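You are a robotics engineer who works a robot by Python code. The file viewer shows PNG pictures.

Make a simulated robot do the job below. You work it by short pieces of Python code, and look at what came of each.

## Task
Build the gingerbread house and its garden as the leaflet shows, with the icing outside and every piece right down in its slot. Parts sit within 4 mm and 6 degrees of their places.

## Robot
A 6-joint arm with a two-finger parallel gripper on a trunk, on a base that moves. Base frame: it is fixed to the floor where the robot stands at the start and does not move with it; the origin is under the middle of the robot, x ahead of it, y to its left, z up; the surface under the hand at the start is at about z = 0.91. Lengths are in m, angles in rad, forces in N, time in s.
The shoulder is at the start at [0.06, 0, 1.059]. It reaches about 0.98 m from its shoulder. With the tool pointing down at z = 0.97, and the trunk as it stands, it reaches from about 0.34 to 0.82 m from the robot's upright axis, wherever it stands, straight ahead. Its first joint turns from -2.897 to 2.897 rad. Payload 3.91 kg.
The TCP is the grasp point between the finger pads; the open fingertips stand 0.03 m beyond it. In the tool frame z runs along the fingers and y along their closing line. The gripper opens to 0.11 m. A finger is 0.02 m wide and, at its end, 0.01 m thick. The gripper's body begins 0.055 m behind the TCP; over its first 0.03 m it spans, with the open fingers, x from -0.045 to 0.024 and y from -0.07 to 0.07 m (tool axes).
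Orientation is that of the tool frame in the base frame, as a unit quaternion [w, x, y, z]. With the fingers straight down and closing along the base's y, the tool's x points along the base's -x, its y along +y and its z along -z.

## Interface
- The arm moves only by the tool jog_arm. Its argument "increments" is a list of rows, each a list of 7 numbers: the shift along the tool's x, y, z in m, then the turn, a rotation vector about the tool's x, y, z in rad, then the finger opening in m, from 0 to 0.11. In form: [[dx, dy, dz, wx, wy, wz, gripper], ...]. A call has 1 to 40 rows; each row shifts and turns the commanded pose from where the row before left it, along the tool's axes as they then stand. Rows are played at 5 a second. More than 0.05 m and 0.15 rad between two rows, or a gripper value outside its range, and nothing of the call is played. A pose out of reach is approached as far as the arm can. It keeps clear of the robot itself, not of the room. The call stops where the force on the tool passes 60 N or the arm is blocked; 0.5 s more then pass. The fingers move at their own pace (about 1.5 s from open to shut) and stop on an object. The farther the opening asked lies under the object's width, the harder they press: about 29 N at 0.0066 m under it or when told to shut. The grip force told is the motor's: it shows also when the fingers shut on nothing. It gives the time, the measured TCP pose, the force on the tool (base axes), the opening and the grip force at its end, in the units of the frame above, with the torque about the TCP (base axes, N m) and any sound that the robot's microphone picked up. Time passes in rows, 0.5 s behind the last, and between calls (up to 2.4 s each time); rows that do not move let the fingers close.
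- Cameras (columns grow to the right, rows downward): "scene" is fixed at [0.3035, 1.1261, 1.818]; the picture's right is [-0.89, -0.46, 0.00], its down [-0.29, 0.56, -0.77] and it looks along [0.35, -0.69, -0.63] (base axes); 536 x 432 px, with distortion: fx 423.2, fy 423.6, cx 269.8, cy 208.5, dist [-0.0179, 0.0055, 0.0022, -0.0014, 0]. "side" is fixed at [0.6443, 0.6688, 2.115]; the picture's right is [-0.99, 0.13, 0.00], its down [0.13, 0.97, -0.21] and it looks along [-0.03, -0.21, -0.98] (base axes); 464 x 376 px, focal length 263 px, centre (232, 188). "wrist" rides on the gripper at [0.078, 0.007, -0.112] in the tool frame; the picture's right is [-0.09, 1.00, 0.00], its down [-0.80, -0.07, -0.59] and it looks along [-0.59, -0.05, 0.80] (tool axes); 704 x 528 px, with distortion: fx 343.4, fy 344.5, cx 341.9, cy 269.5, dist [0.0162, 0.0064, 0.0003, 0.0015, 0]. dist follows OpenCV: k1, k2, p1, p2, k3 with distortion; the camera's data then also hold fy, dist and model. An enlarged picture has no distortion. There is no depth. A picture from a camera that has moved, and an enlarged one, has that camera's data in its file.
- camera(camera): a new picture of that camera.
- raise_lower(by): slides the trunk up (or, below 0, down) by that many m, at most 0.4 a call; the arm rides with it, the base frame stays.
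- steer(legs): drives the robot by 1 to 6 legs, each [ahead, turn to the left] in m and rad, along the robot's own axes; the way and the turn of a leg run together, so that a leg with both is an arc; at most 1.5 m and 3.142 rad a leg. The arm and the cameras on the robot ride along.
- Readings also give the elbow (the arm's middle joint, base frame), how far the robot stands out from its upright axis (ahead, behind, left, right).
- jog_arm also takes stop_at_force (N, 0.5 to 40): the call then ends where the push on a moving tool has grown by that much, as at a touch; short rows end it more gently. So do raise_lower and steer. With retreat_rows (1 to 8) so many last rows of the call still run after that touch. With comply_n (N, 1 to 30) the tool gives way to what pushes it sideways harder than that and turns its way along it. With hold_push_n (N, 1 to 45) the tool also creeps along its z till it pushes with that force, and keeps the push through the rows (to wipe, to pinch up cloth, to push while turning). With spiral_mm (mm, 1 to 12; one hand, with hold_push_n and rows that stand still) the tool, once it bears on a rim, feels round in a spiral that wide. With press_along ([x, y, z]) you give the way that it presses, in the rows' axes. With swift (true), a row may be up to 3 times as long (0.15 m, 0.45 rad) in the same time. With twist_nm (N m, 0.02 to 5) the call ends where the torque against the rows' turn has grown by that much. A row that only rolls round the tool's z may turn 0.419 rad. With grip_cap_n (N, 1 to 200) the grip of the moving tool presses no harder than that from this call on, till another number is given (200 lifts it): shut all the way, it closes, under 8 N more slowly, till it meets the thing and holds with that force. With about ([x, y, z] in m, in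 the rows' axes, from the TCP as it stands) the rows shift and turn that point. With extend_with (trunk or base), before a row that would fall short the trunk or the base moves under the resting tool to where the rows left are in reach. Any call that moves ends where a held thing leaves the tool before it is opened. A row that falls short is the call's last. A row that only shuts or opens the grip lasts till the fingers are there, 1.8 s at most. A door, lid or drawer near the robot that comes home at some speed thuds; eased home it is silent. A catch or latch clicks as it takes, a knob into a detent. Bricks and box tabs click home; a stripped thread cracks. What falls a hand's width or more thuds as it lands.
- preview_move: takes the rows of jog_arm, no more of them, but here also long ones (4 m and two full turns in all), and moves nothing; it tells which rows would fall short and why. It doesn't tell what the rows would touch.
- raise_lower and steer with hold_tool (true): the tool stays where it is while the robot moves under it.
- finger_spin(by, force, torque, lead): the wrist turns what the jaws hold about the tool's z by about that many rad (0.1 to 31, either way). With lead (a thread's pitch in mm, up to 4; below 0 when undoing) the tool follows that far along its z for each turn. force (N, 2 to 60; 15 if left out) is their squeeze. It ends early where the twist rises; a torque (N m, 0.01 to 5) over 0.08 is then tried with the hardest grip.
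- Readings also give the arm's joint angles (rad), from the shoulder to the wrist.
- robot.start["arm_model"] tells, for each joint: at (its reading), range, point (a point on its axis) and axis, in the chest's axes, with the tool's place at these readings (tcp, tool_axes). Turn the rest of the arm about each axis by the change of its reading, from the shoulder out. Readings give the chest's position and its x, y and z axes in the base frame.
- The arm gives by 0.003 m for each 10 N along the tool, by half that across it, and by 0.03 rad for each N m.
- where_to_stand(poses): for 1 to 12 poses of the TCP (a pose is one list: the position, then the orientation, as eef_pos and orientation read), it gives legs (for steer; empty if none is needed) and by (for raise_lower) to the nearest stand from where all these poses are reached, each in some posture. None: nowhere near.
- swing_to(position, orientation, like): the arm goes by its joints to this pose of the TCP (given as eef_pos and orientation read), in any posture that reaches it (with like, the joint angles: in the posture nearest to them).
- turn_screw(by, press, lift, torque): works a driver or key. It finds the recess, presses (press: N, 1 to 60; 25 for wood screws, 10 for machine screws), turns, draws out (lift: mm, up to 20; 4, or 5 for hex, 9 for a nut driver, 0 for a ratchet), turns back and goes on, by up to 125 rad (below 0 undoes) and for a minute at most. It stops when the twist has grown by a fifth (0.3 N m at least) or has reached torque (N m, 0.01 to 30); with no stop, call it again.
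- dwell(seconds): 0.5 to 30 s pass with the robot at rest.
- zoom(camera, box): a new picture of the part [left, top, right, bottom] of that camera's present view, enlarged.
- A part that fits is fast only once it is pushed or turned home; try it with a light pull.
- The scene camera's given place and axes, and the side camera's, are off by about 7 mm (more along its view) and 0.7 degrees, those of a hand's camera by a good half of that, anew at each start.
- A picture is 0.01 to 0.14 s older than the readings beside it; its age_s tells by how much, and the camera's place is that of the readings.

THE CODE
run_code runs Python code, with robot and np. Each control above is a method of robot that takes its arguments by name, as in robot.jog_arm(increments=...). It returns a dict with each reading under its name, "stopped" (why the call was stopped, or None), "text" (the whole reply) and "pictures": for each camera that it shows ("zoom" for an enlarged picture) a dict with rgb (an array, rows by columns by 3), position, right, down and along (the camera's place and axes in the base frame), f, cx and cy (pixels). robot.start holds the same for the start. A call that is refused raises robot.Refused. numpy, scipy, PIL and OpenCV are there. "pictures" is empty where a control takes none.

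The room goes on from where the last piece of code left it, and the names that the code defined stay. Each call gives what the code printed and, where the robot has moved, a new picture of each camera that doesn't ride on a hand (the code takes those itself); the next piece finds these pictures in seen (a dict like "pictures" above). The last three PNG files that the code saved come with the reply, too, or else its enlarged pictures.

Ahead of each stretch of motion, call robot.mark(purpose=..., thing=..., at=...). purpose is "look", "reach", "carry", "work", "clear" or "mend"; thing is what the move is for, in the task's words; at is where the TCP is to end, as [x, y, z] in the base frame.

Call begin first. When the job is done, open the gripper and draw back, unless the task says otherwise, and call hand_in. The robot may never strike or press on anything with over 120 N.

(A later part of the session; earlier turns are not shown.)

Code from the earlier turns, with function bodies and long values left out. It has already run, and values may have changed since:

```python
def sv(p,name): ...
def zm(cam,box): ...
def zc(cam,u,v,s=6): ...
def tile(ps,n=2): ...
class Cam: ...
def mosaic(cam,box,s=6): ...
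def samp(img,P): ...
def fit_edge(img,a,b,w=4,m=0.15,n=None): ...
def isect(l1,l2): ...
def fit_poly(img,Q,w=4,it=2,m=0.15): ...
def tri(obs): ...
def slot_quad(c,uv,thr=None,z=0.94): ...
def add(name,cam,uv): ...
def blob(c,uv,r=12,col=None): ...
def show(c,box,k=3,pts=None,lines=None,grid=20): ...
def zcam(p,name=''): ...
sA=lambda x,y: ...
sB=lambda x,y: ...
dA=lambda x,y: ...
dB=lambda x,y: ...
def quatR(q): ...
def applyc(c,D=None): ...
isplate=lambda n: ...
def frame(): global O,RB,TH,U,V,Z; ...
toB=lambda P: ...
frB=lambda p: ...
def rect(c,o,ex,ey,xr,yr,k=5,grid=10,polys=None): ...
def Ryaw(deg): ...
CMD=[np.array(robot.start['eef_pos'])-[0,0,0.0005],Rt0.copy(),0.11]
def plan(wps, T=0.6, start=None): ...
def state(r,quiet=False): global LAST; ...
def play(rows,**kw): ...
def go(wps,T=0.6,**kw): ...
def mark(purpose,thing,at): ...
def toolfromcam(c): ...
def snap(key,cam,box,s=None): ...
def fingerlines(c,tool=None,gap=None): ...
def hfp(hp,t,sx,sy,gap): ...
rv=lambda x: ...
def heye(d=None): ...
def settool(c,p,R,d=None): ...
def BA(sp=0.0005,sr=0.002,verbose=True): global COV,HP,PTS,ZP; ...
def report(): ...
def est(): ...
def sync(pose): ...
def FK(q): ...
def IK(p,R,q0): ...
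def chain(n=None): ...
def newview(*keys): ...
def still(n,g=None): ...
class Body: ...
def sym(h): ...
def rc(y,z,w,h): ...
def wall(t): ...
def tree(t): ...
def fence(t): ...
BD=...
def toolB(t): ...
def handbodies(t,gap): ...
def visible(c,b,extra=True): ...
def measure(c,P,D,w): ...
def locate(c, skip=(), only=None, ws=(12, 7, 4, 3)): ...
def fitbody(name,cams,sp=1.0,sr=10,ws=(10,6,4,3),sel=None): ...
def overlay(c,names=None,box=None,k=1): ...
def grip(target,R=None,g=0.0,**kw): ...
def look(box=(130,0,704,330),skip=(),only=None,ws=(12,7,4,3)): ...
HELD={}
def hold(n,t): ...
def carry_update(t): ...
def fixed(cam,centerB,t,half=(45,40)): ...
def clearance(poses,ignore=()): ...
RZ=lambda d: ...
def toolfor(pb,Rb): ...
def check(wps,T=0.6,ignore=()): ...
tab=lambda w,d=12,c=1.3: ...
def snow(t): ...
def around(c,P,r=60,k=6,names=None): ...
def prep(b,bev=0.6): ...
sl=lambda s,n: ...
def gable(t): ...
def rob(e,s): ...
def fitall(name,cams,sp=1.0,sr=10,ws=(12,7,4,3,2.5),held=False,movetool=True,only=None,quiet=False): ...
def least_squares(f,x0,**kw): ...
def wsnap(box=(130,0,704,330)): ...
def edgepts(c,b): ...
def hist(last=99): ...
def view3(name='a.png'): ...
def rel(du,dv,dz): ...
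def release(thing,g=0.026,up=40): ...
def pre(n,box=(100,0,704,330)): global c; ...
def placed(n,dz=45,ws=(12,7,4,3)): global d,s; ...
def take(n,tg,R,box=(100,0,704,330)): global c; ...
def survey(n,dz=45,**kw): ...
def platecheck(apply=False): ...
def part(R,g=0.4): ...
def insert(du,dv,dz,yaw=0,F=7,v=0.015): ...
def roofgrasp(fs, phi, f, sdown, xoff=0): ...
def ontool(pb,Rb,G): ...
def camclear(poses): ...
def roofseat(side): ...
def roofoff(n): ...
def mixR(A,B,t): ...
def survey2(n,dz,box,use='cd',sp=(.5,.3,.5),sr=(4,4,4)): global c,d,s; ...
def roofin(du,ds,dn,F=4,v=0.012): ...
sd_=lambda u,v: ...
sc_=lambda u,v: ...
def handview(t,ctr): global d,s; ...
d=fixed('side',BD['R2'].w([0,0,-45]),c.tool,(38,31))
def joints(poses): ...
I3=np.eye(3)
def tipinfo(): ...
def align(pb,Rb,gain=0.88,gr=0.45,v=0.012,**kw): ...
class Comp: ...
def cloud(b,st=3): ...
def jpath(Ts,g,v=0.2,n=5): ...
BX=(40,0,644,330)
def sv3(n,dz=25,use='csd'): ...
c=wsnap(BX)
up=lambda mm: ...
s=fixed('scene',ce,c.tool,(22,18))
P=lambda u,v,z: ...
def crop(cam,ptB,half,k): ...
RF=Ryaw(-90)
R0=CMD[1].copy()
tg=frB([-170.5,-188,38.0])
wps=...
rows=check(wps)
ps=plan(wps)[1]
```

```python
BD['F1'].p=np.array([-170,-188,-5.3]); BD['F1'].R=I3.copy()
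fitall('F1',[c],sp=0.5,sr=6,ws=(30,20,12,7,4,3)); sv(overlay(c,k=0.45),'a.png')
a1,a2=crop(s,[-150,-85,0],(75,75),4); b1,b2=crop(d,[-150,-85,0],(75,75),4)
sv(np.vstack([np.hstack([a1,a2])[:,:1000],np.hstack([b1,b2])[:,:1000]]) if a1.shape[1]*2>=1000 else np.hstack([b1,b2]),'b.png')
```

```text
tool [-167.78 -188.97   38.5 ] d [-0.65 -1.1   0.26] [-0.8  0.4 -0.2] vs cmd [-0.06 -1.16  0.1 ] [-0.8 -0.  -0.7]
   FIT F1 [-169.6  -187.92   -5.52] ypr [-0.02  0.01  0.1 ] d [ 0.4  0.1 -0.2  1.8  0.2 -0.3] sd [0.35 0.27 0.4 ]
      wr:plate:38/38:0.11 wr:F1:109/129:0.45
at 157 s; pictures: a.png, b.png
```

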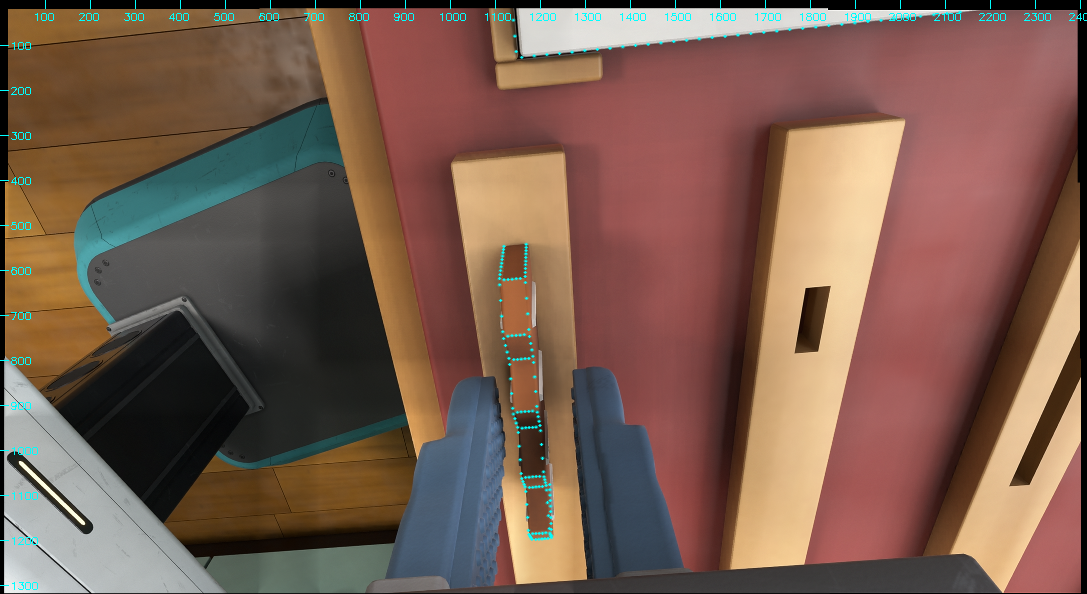

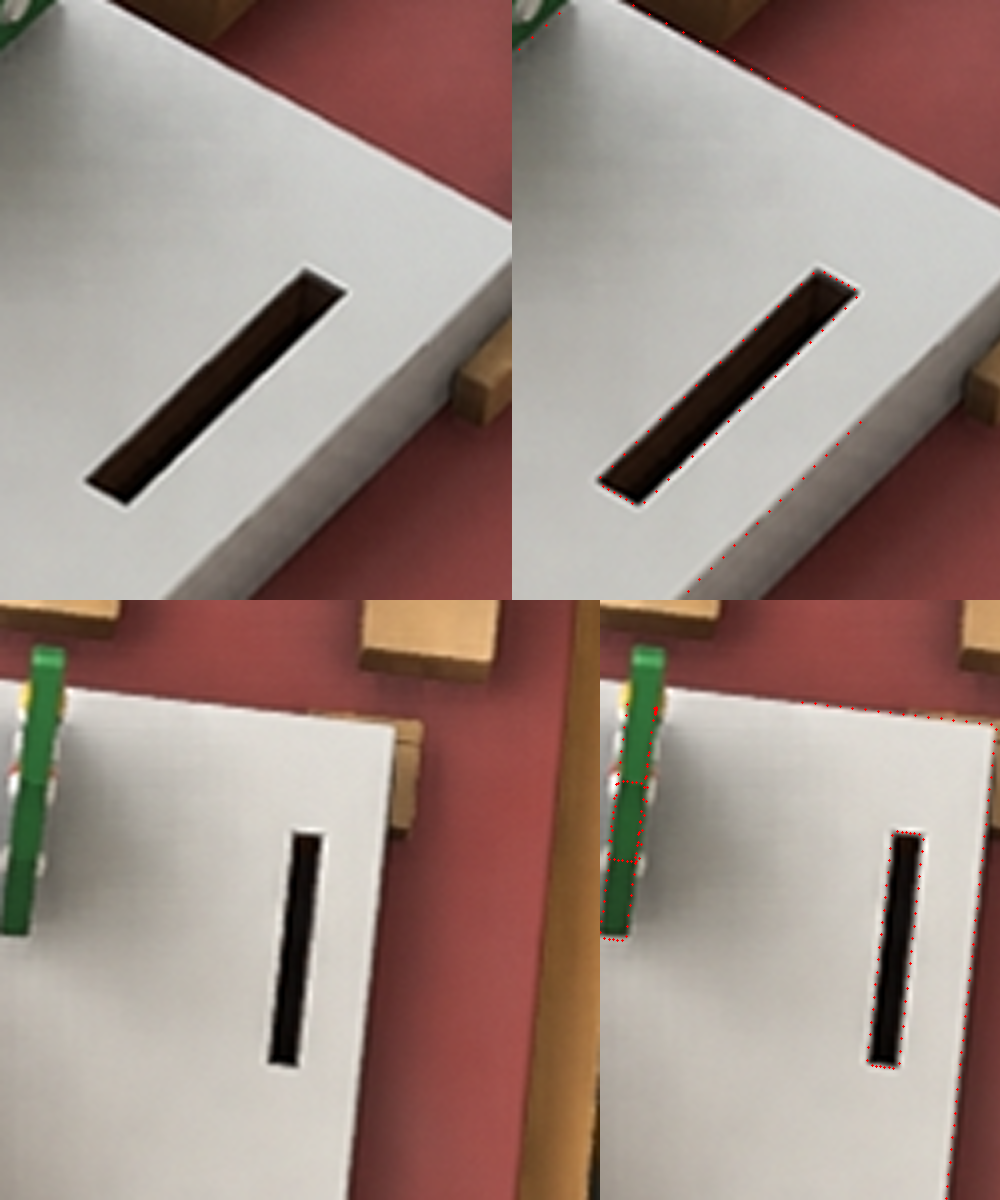

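```python
sync(c.tool); take('F1',[-169.3,-188.4,38.2],part(RF,0.3),box=BX); H0=dict(HELD)
pH,RH=toolfor([-150.3,65.3,17.5],I3)
wps=[(rel(0,0,20),None,0,0.05),(P(-170,-165,36),RH,0,0.14),(P(-170,20,38),RH,0,0.2),(P(-153,63,33),RH,0,0.14),(P(-150.3,65.3,27),RH,0,0.07),(pH,RH,0,0.05)]
rows=check(wps); camclear(plan(wps)[1]); joints(plan(wps)[1])
clearance([(P(-150,66,0.5),RH,0.0)])
```

```text
t 158.1 B [-170.34 -187.73   39.25] err [-1.04  0.67  1.05] rot mrad [-5.2  6.8  1.2] F [-0.7 -0.3  0.2] M [-0.02  0.01 -0.01] gap 0.0055 29.3 stopped None
    {'mean force': [-0.06, 0.13, 0.11], "joints allow a turn about the tool's z of": [0.698, -5.061]}
   est [-170.11 -187.51   38.83] vs cmd [-0.81  0.89  0.63] [-4.6  5.   1.6]  cam-read [ 0.45  0.44 -0.84] [ 1.2 -3.6  0.8]
   tool [-169.54 -188.25   38.6 ] d [ 0.57 -0.74 -0.23] [-0.7 -0.4 -0.6] vs cmd [-0.24  0.15  0.4 ] [-5.3  4.5  1. ]
   FIT F1 [-169.87 -187.99   -5.45] ypr [ 0.09 -0.01  0.21] d [-0.3 -0.1  0.1  2.  -0.3  1.9] sd [0.22 0.19 0.23]
      wr:plate:39/39:0.06 wr:F1:68/81:0.32
   held F1 [ 0.35 -0.24 44.05] normal [-0.0016  1.     -0.0019] up [-0.0058 -0.0019 -1.    ]
15 rows; clear: 0rk4/14rk4 0rk4/18rk4 1rk4/26rk4 12rk4/37rk4 22rk4/47rk4 23plate/48plate 25plate/50plate 25plate/34R1 26plate/27R1 25plate/24R1 22plate/21R2 17plate/20R2 11plate/19R2 7plate/16R2 6plate/15R2
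every row is in reach
cam clear 76.0
j5 [-0. -0. -0. -0. -0. -0. -0. -0. -0. -0. -0. -0. -0. -0. -0.]
j6 [0.71 0.72 0.75 0.78 0.82 0.85 0.88 0.91 0.94 0.97 1.   1.02 1.02 1.01 1.01]
max step [0.06 0.06 0.09 0.   0.04 0.06]
1 rows; clear: 1plate/9R2
at 158 s; pictures: scene, side, a.png
```

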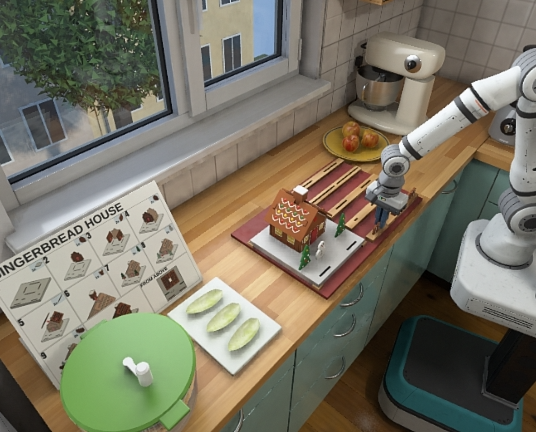

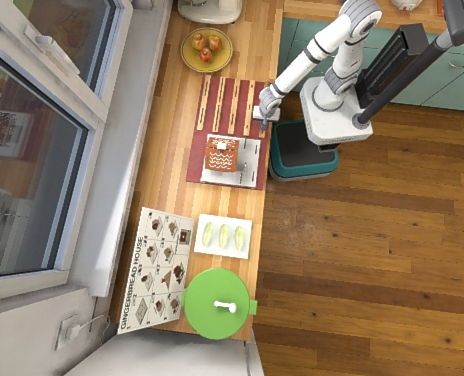

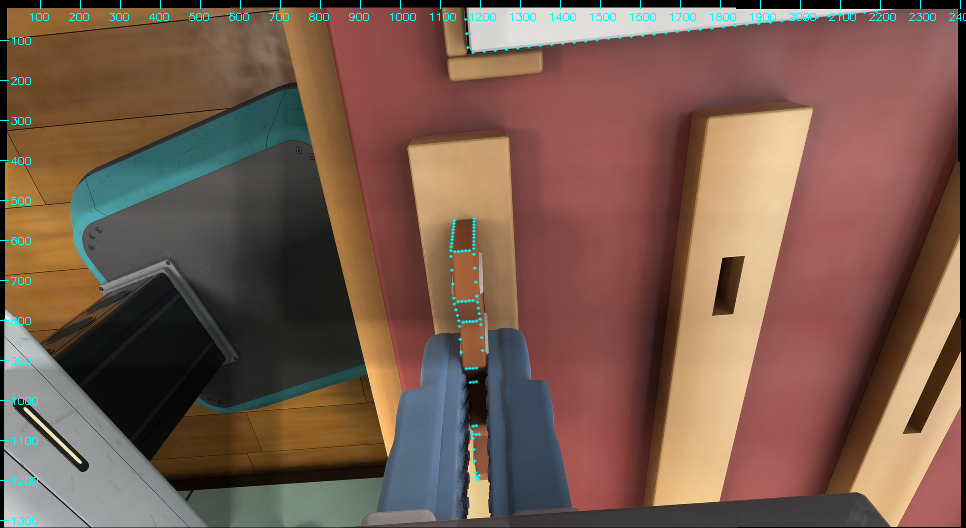

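```python
wps[0]=(rel(0,0,27),None,0,0.055)
rows=check(wps); print([toB(p).round(1).tolist() for p,R,g in plan(wps)[1][:5]])
mark('carry','first fence',P(-150,66,0.5)); r=play(rows+still(1)); sv3('F1',15)
a1,a2=crop(s,[-150,70,12],(60,60),5); b1,b2=crop(c,[-150,90,5],(100,100),3)
sv(np.vstack([np.hstack([a1,a2]),np.hstack([b1,b2])]),'b.png')
```

```text
15 rows; clear: 0rk4/14rk4 0rk4/19rk4 2rk4/28rk4 13rk4/38rk4 22rk4/47rk4 23plate/49plate 25plate/50plate 25plate/35R1 26plate/27R1 25plate/25R1 23plate/21R2 17plate/20R2 12plate/19R2 7plate/16R2 6plate/15R2
every row is in reach
[[-169.5, -188.3, 40.4], [-169.5, -188.3, 45.5], [-169.5, -187.6, 53.9], [-169.6, -180.7, 65.0], [-169.6, -162.9, 73.6]]
t 161.4 B [-150.92   64.54   59.55] err [-0.95 -0.66 -2.01] rot mrad [ 5.8 -1.9 -1.1] F [-0.2  0.4 -0.1] M [ 0.05  0.02 -0.01] gap 0.0055 29.0 stopped None
    {"joints allow a turn about the tool's z of": [0.349, -5.411]}
   est [-150.95   64.42   59.41] vs cmd [-0.98 -0.78 -2.14] [ 5.5 -2.  -0.2]  cam-read [-0.06 -0.24 -0.26] [-0.5 -0.2  1.7]
   tool [-150.6    64.94   60.26] d [0.34 0.52 0.85] [-0.1 -0.8  1.1] vs cmd [-0.63 -0.26 -1.29] [ 5.4 -2.8  0.9]
   FIT F1 [-150.73   65.41   16.39] ypr [-0.   -0.33  0.37] d [ 0.1  0.  -0.2 -2.9  1.   0.9] sd [0.19 0.06 0.33]
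   in hand [ 0.49 -0.17 43.87] normal [-0.0026  1.     -0.0048] up [-0.0068 -0.0049 -1.    ]
      wr:plate:127/127:0.13 wr:G1:29/41:1.49 wr:W2:23/26:1.76 wr:T1:101/156:1.02 wr:S:99/147:0.57 wr:F1:65/89:0.48 sc:F1:73/73:0.61 si:F1:37/65:0.88
   TAB [-150.66   65.49    4.39]
at 161 s; pictures: scene, side, a.png, b.png
```

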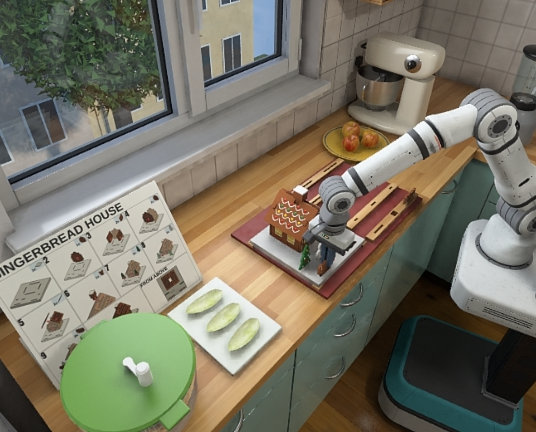

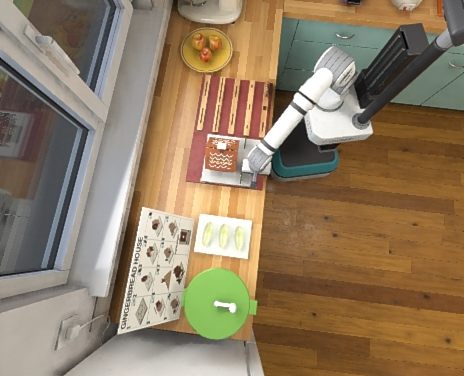

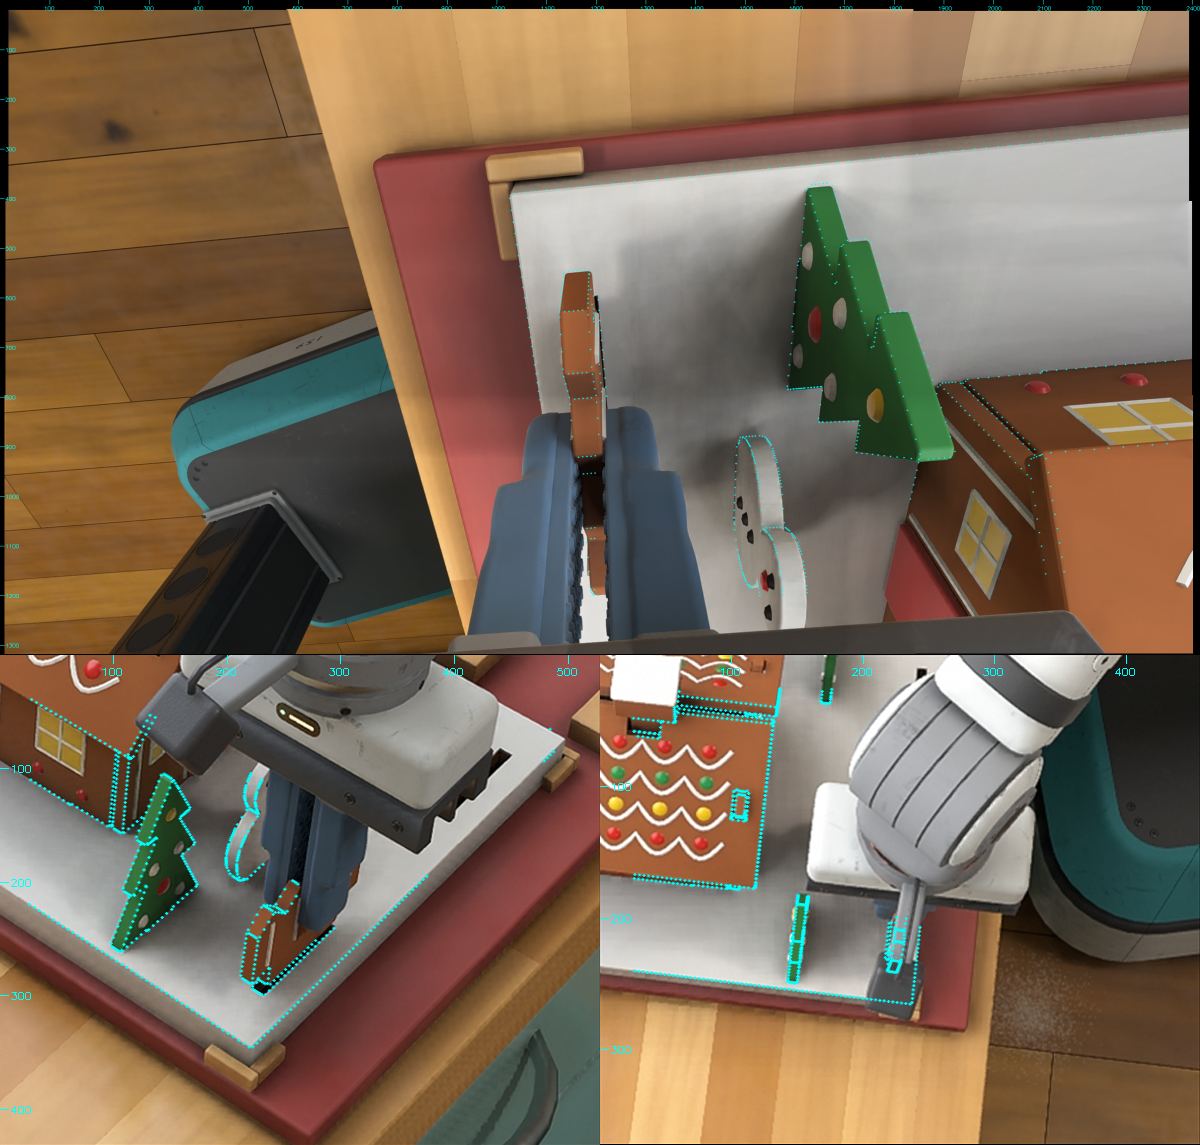

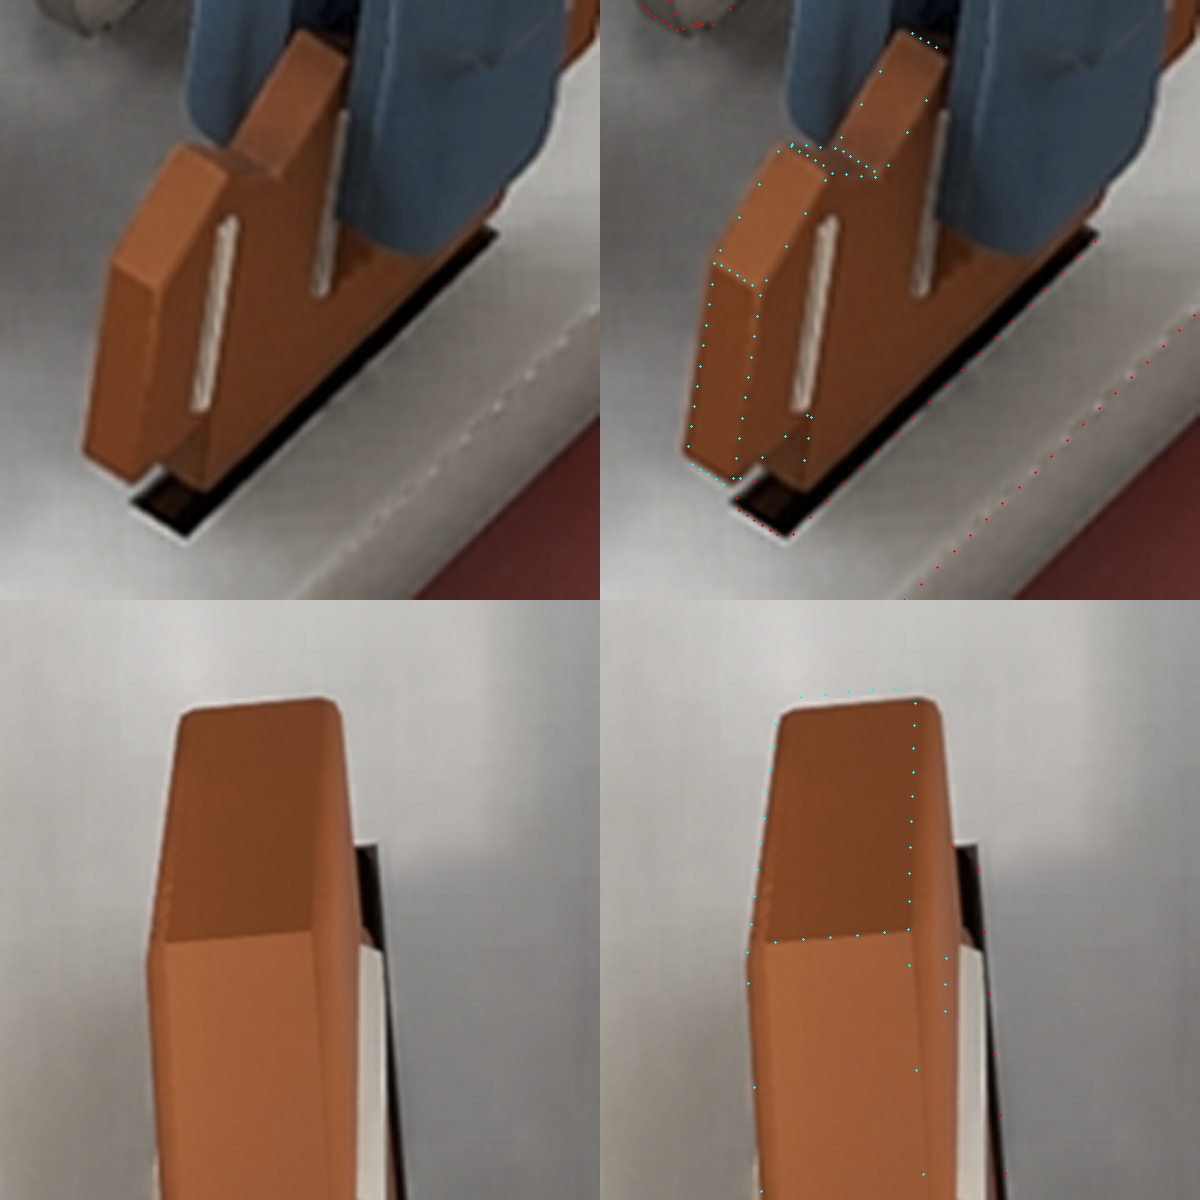

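```python
r=align([-150.2,66.1,13.4],I3,gain=0.75,gr=0.2); sv3('F1',15,use='cs')
a1,a2=crop(s,[-150,70,12],(60,60),5); b1,b2=crop(c,[-150,90,5],(100,100),3)
sv(np.vstack([np.hstack([a1,a2]),np.hstack([b1,b2])]),'a.png')
```

```text
t 162.4 B [-150.36   63.55   59.85] err [-0.2  -1.96  1.83] rot mrad [ 1.7 -0.2 -2. ] F [0.  0.  0.3] M [ 0.02 -0.   -0.01] gap 0.0055 29.0 stopped None
    {"joints allow a turn about the tool's z of": [0.349, -5.411]}
   est [-149.84   64.01   59.37] vs cmd [ 0.31 -1.51  1.35] [ 0.6 -1.5 -0.9]  cam-read [ 1.02  0.91 -0.95] [-2.1 -2.5  2.2]
   tool [-150.4    64.63   58.5 ] d [-0.55  0.62 -0.87] [0.2 0.9 1. ] vs cmd [-0.24 -0.88  0.48] [ 0.8 -0.6  0.1]
   FIT F1 [-150.55   65.11   14.68] ypr [ 0.02 -0.28  0.35] d [ 0.1  0.  -0.2 -2.5  1.2  0.7] sd [0.19 0.08 0.32]
   in hand [ 0.52 -0.17 43.82] normal [-0.0024  1.     -0.0044] up [-0.007  -0.0045 -1.    ]
      wr:plate:128/128:0.10 wr:G1:32/41:1.72 wr:W2:25/26:1.71 wr:T1:103/150:1.06 wr:S:109/152:0.66 wr:F1:62/90:0.51 sc:F1:75/76:0.70
   TAB [-150.5    65.19    2.68]
at 162 s; pictures: scene, side, a.png
```

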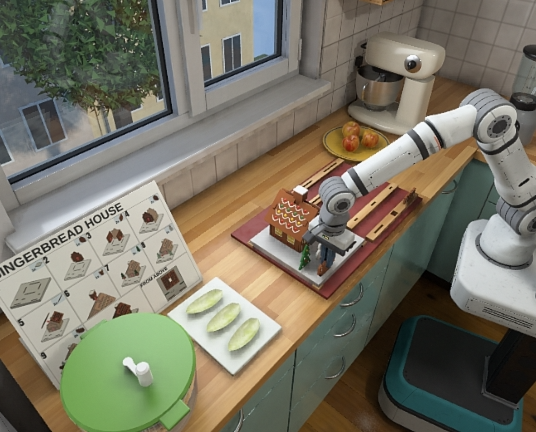

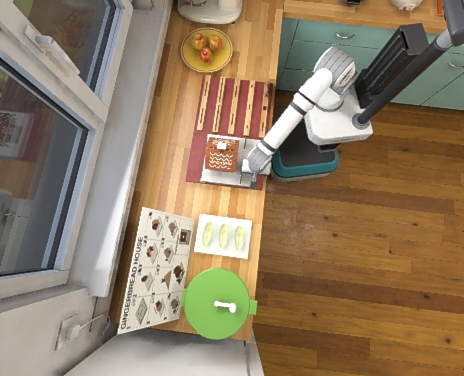

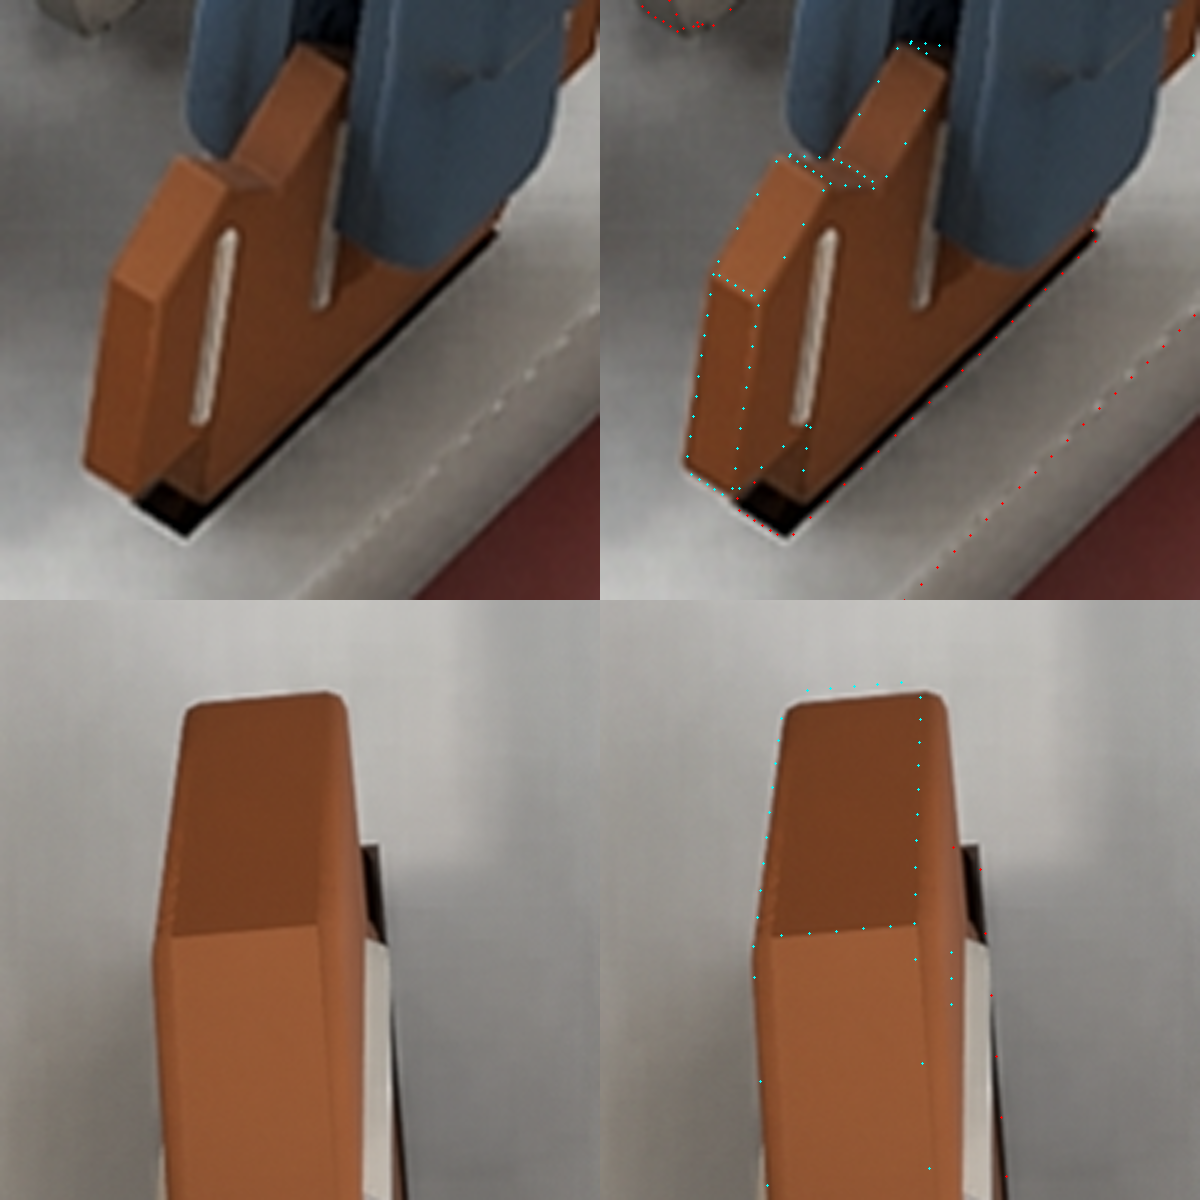

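```python
r=insert(0.25,0.8,17.0,F=6); sv3('F1',15,use='cs')
a1,a2=crop(s,[-150,70,12],(60,60),5); b1,b2=crop(c,[-150,90,5],(100,100),3)
sv(np.vstack([np.hstack([a1,a2]),np.hstack([b1,b2])]),'a.png')
```

```text
t 164.8 B [-150.17   64.84   44.75] err [-0.02 -0.59  3.24] rot mrad [ 0.9  0.4 -2.1] F [ 0.1 -0.5  2.3] M [ 0.05 -0.05 -0.03] gap 0.0055 29.4 stopped stopped in row 8: the force on the tool changed by as much as was asked; the commanded pose now lies on the row's line, as far along as the tool got
    {"joints allow a turn about the tool's z of": [0.349, -5.411], 'stopped in row 8': "the force on the tool changed by as much as was asked; the commanded pose now lies on the row's line, as far along as the tool got"}
   est [-150.42   64.88   44.63] vs cmd [-0.25  0.04 -0.12] [-1.1 -0.4  0.5]  cam-read [-0.49  0.08 -0.24] [-2.2 -0.7  1. ]
   tool [-150.41   65.5    44.58] d [ 0.01  0.62 -0.05] [ 0.1 -0.3  1.1] vs cmd [-0.24  0.66 -0.17] [-1.  -0.7  1.6]
   FIT F1 [-150.56   65.97    0.71] ypr [-0.   -0.28  0.36] d [ 0.1  0.  -0.2 -2.3  1.6  0.6] sd [0.16 0.07 0.31]
   in hand [ 0.52 -0.18 43.87] normal [-0.0022  1.     -0.0042] up [-0.0073 -0.0042 -1.    ]
      wr:plate:109/110:0.09 wr:G1:25/41:1.17 wr:W2:25/26:1.61 wr:T1:96/145:1.25 wr:S:74/107:0.89 wr:F1:69/89:0.41 sc:F1:70/70:0.65
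   TAB [-150.51   66.05  -11.29]
at 165 s; pictures: scene, side, a.png
```

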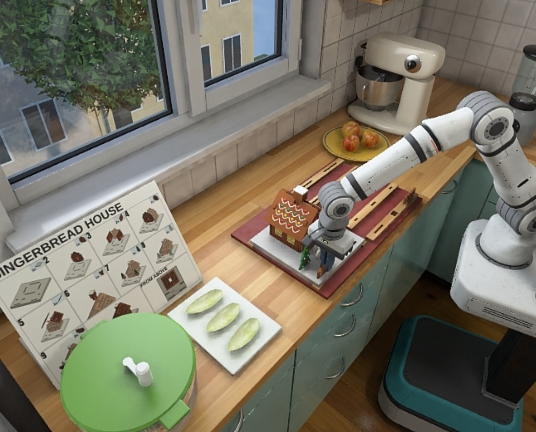

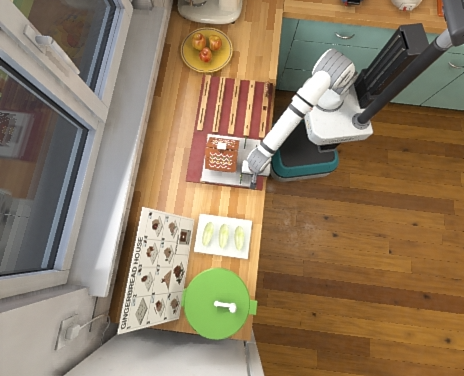

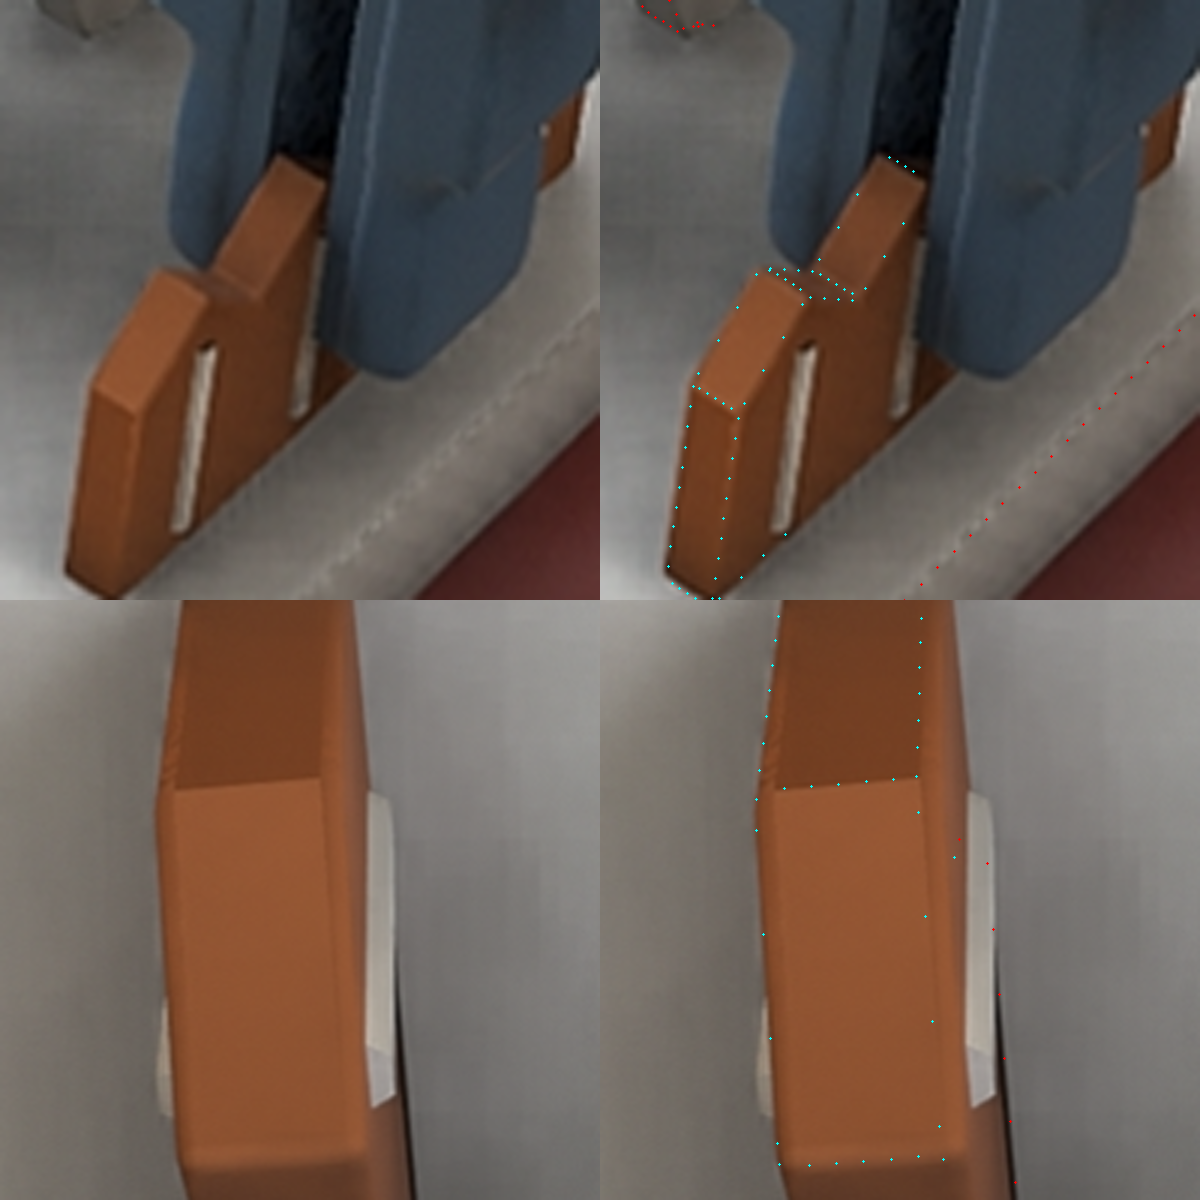

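```python
release('first fence',g=0.016); sync(est())
R0=CMD[1].copy(); tg=frB([-171.3,-382.8,38.0])
wps=[(rel(0,0,42),None,0.022,0.12),(frB([-172,-10,92]),RF,0.026,0.2),(frB([-172,-345,88]),RF,0.026,0.235),(tg+up(36),RF,0.026,0.16),(tg+up(23),None,None,0.12),(tg,None,0.018,0.06)]
rows=check(wps); camclear(plan(wps)[1]); joints(plan(wps)[1]); print(tg, np.hypot(*tg[:2])); print([toB(p).round(0).tolist() for p,R,g in plan(wps)[1]])
print({k:v for k,v in LAST.items() if k not in ('pictures','text')})
```

```text
t 165.3 B [-151.53   65.31   45.45] err [-1.13 -0.19  0.87] rot mrad [ 1.   0.7 -1.6] F [-0.8 -0.2 -0.1] M [-0.01  0.04  0.01] gap 0.016 0.0 stopped None
    {'mean force': [0.58, -0.08, 0.37], "joints allow a turn about the tool's z of": [0.349, -5.411]}
   est [-151.19   65.39   44.27] vs cmd [-0.78 -0.11 -0.31] [ 0.  -0.2 -0.9]  cam-read [ 0.68  0.16 -2.36] [-2.  -1.8  1.5]
18 rows; clear: /4F1 /5F1 /10F1 /21F1 /27R1 /34R1 /45T2 /55T2 /- /- /- /41F2 /23F2 /13F2 /7F2 /5F2 /4F2 /4F2
every row is in reach
cam clear 84.0
j5 [-0. -0. -0. -0. -0. -0.  0.  0.  0. -0.  0. -0.  0.  0.  0. -0. -0.  0.]
j6 [0.97 1.   1.01 1.01 0.98 0.94 0.9  0.87 0.85 0.84 0.83 0.82 0.8  0.76 0.72 0.68 0.66 0.65]
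max step [0.12 0.08 0.12 0.   0.04 0.12]
[ 0.3714 -0.0554  0.9795] 0.37551818289235234
[[-151.0, 65.0, 48.0], [-151.0, 65.0, 60.0], [-154.0, 56.0, 75.0], [-160.0, 35.0, 86.0], [-166.0, -1.0, 90.0], [-171.0, -43.0, 91.0], [-172.0, -88.0, 91.0], [-172.0, -134.0, 91.0], [-172.0, -180.0, 90.0], [-172.0, -226.0, 89.0], [-172.0, -272.0, 89.0], [-172.0, -315.0, 87.0], [-172.0, -352.0, 81.0], [-171.0, -373.0, 70.0], [-171.0, -382.0, 57.0], [-171.0, -383.0, 46.0], [-171.0, -383.0, 40.0], [-171.0, -383.0, 38.0]]
{'stopped': None, 'time_s': 165.3, 'eef_pos': [0.5021, 0.3737, 0.9869], 'orientation': [0.0, 0.79, 0.613, 0.0], 'ft_force': [-0.8, 0.0, -0.1], 'mean force': [0.58, -0.08, 0.37], 'wrist_torque': [0.0, 0.04, 0.01], 'finger_gap': 0.016, 'grip_force': 0.0, 'joint angles': [-0.702, 0.588, 0.0, 1.592, -0.002, 0.963, 2.524], 'elbow': [0.2549, 0.1641, 1.3709], "joints allow a turn about the tool's z of": [0.349, -5.411], 'trunk travel left (down, up)': [-0.485, 0.125], 'robot x, y, heading': [0.0018, 0.0016, 0.001], 'stands out': [0.562, 0.26, 0.474, 0.263], 'chest position': [0.0015, 0.0003, 1.0581], 'chest axes': [[1.0, -0.0001, -0.0002], [0.0001, 1.0, -0.0001], [0.0002, 0.0001, 1.0]]}
at 165 s; pictures: scene, side
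```

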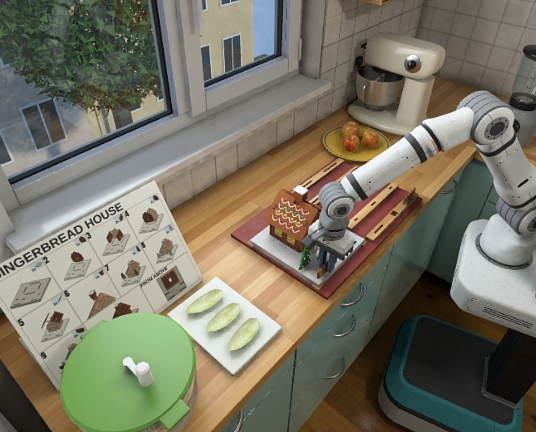

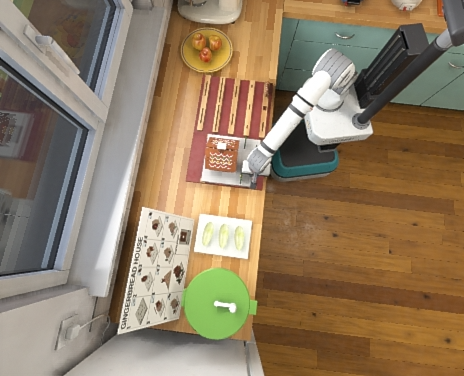

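```python
mark('reach','second fence',tg); r=play(rows+still(1,0.018)); c=wsnap(BX); placed('F1',15,ws=(14,10,6,4))
fitall('F2',[c],sp=0.5,sr=6,ws=(30,20,12,7,4,3)); sync(c.tool); sv(overlay(c,k=0.45),'a.png')
```

```text
t 169.4 B [-171.66 -381.46   42.05] err [-0.36  1.34  4.05] rot mrad [0.  0.  0.6] F [ 0.1 -0.5 -0.4] M [-0.02  0.03  0.01] gap 0.0173 0.1 stopped None
    {"joints allow a turn about the tool's z of": [1.222, -4.538]}
   est [-171.04 -381.82   41.99] vs cmd [0.26 0.98 3.99] [-0.1 -1.1  0.8]  cam-read [ 1.23 -0.73 -0.1 ] [-0.2 -2.2  0.5]
   FIT F1 [-150.46   66.02    0.85] ypr [-0.27  0.2   0.08] d [ 0.1  0.   0.1 -5.   8.3 -4.6] sd [0.2  0.26 0.28]
      sc:F1:143/153:0.47 si:F1:117/135:0.56
   tool [-171.18 -381.61   41.87] d [-0.14  0.22 -0.12] [-0.1  0.1  0. ] vs cmd [0.12 1.19 3.87] [-0.2 -1.   0.8]
   FIT F2 [-169.86 -382.97   -5.15] ypr [-0.17  0.08  0.11] d [ 0.1 -0.2  0.1  2.1 -0.2 -0. ] sd [0.36 0.39 0.41]
      wr:F2:103/129:0.37
at 169 s; pictures: scene, side, b.png, a.png
```

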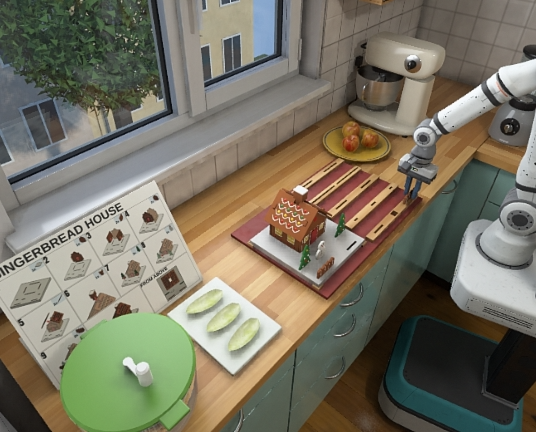

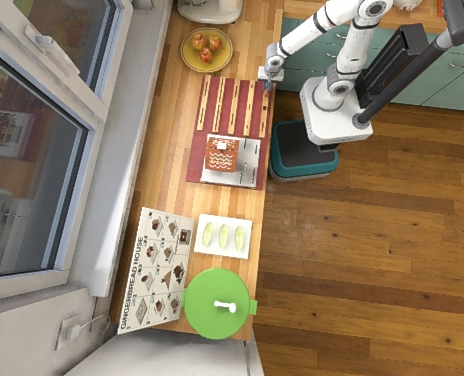

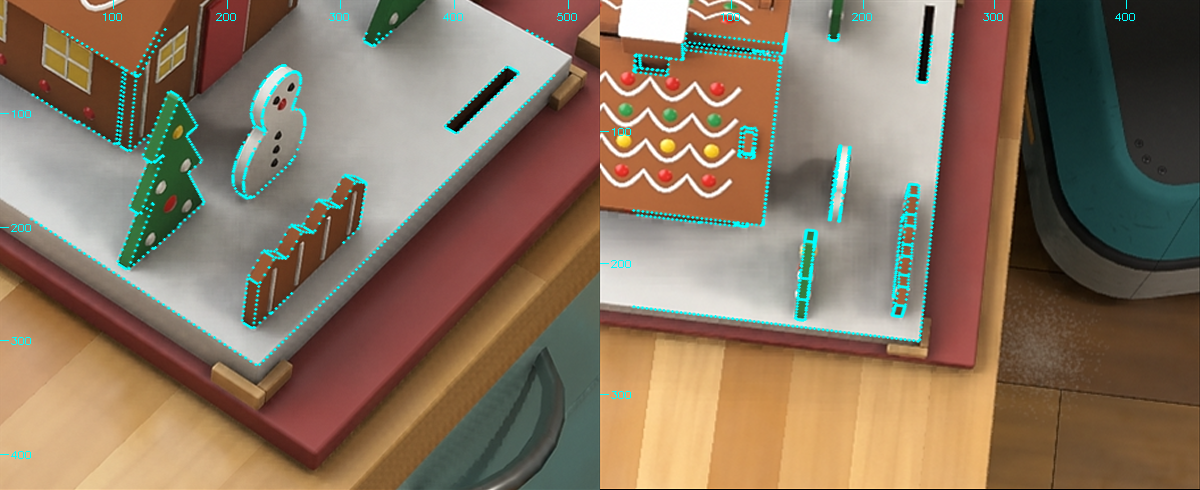

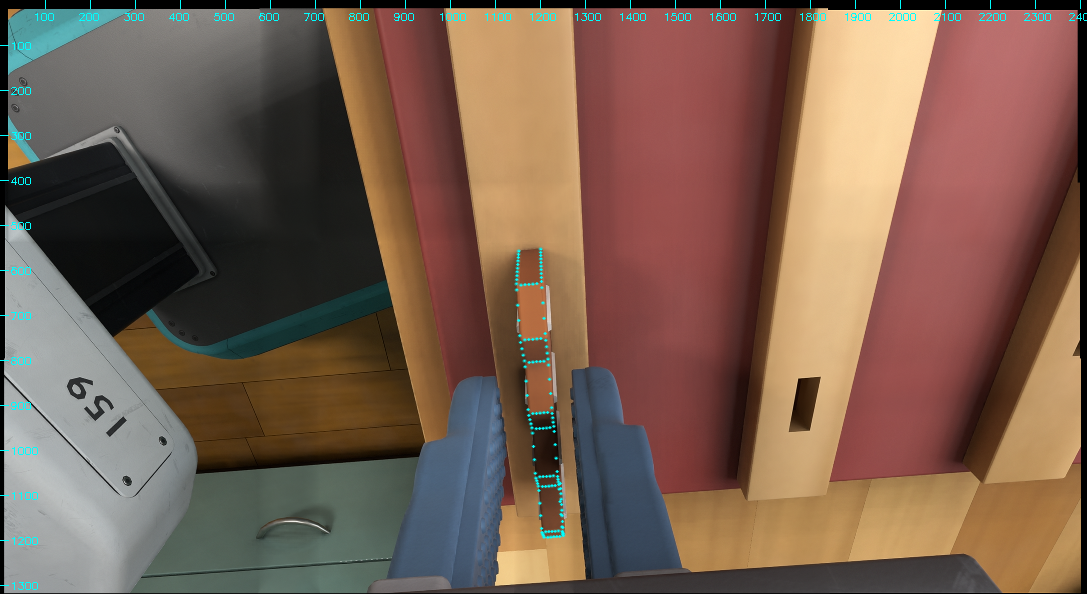

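```python
take('F2',[-169.95,-382.7,39.2],part(RF,0.3),box=BX); H0=dict(HELD)
pH,RH=toolfor([-150.2,-66.2,17.5],I3)
wps=[(rel(0,0,27),None,0,0.055),(P(-170,-358,36),RH,0,0.14),(P(-166,-130,38),RH,0,0.2),(P(-152,-70,33),RH,0,0.14),(P(-150.2,-66.2,27),RH,0,0.07),(pH,RH,0,0.05)]
rows=check(wps); camclear(plan(wps)[1]); joints(plan(wps)[1])
clearance([(P(-150,-66,0.5),RH,0.0)])
```

```text
t 171.1 B [-170.04 -383.73   39.35] err [-0.09 -1.03  0.15] rot mrad [0.1 0.7 0. ] F [-0.4 -0.8 -0.2] M [0.01 0.04 0.01] gap 0.0053 28.6 stopped None
    {'mean force': [-0.92, 0.05, 0.46], "joints allow a turn about the tool's z of": [1.222, -4.538]}
   est [-169.66 -384.08   38.36] vs cmd [ 0.29 -1.38 -0.84] [-0.6  1.4  0.7]  cam-read [ 0.75 -0.71 -1.98] [-1.5  1.5  1.4]
   tool [-169.53 -384.09   38.34] d [ 0.13 -0.01 -0.02] [-0.2 -0.4 -0.3] vs cmd [ 0.42 -1.39 -0.86] [-0.8  1.   0.4]
   FIT F2 [-169.89 -382.97   -5.15] ypr [-0.07  0.19  0.19] d [-0.   0.   0.   1.4  2.   1.7] sd [0.23 0.23 0.24]
      wr:F2:67/80:0.47
   held F2 [ 1.16 -0.35 43.48] normal [-0.0022  1.      0.0031] up [-0.0042  0.0031 -1.    ]
17 rows; clear: 0rk4/14rk4 0rk4/19rk4 3rk4/27rk4 13rk4/38rk4 22rk4/46rk4 27rk4/52rk4 29rk4/54rk4 29rk4/54rk4 30rk4/54rk4 30rk4/55rk4 27plate/54rk4 24plate/47T2 22plate/40T2 17plate/30R1 11plate/20R1 7plate/16R1 6plate/15R1
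every row is in reach
cam clear 59.0
j5 [-0.   -0.   -0.   -0.   -0.   -0.01 -0.01 -0.01 -0.01 -0.01 -0.01 -0.01 -0.01 -0.01 -0.01 -0.01 -0.01]
j6 [0.66 0.68 0.71 0.74 0.77 0.79 0.8  0.8  0.81 0.83 0.84 0.86 0.87 0.88 0.87 0.86 0.86]
max step [0.1  0.05 0.07 0.   0.04 0.1 ]
1 rows; clear: 1plate/8R1
at 171 s; pictures: scene, side, a.png
```

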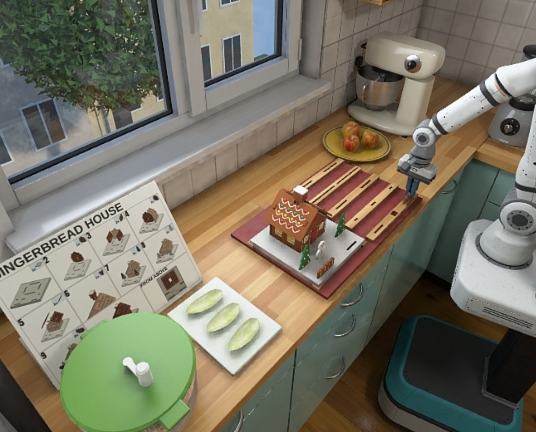

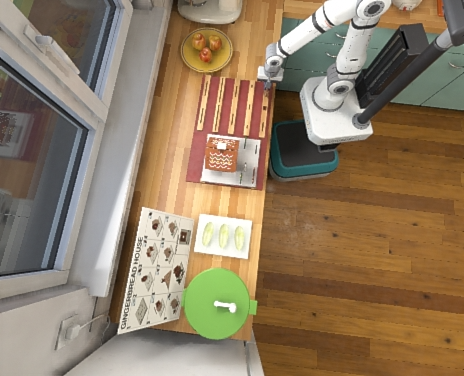

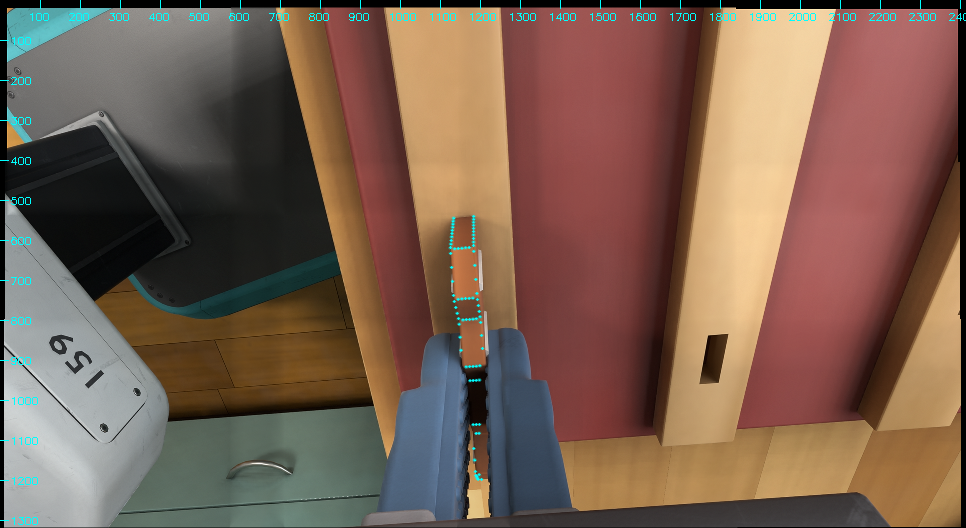

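```python
mark('carry','second fence',P(-150,-66,0.5)); r=play(rows+still(1)); sv3('F2',15)
a1,a2=crop(s,[-150,-62,12],(60,60),5); b1,b2=crop(c,[-150,-42,5],(100,100),3)
sv(np.vstack([np.hstack([a1,a2]),np.hstack([b1,b2])]),'b.png')
```

```text
t 174.8 B [-150.25  -66.21   60.35] err [-0.27  0.97 -0.64] rot mrad [-4.2  2.   1.2] F [-0.6  0.   0. ] M [-0.01 -0.03  0.02] gap 0.0053 28.9 stopped None
    {"joints allow a turn about the tool's z of": [0.524, -5.236]}
   est [-150.13  -66.21   60.18] vs cmd [-0.14  0.97 -0.81] [-3.6  2.1  0.4]  cam-read [ 0.25 -0.   -0.34] [ 1.2  0.1 -1.5]
   tool [-149.81  -66.46   61.02] d [ 0.32 -0.25  0.85] [-1.9 -0.8 -1.1] vs cmd [0.18 0.71 0.04] [-5.5  1.3 -0.6]
   FIT F2 [-150.08  -65.49   17.71] ypr [-0.02  0.07 -0.18] d [ 0.2 -0.  -0.2 -0.   2.4 -0.3] sd [0.19 0.07 0.34]
   in hand [ 1.39 -0.35 43.3 ] normal [-0.0019  1.      0.003 ] up [-0.0067  0.003  -1.    ]
      wr:plate:80/81:0.17 wr:G1:30/34:0.23 wr:R1:28/50:0.25 wr:T2:89/119:1.04 wr:F2:62/87:0.30 sc:F2:70/73:0.57 si:F2:18/72:0.41
   TAB [-150.09  -65.53    5.71]
at 175 s; pictures: scene, side, a.png, b.png
```

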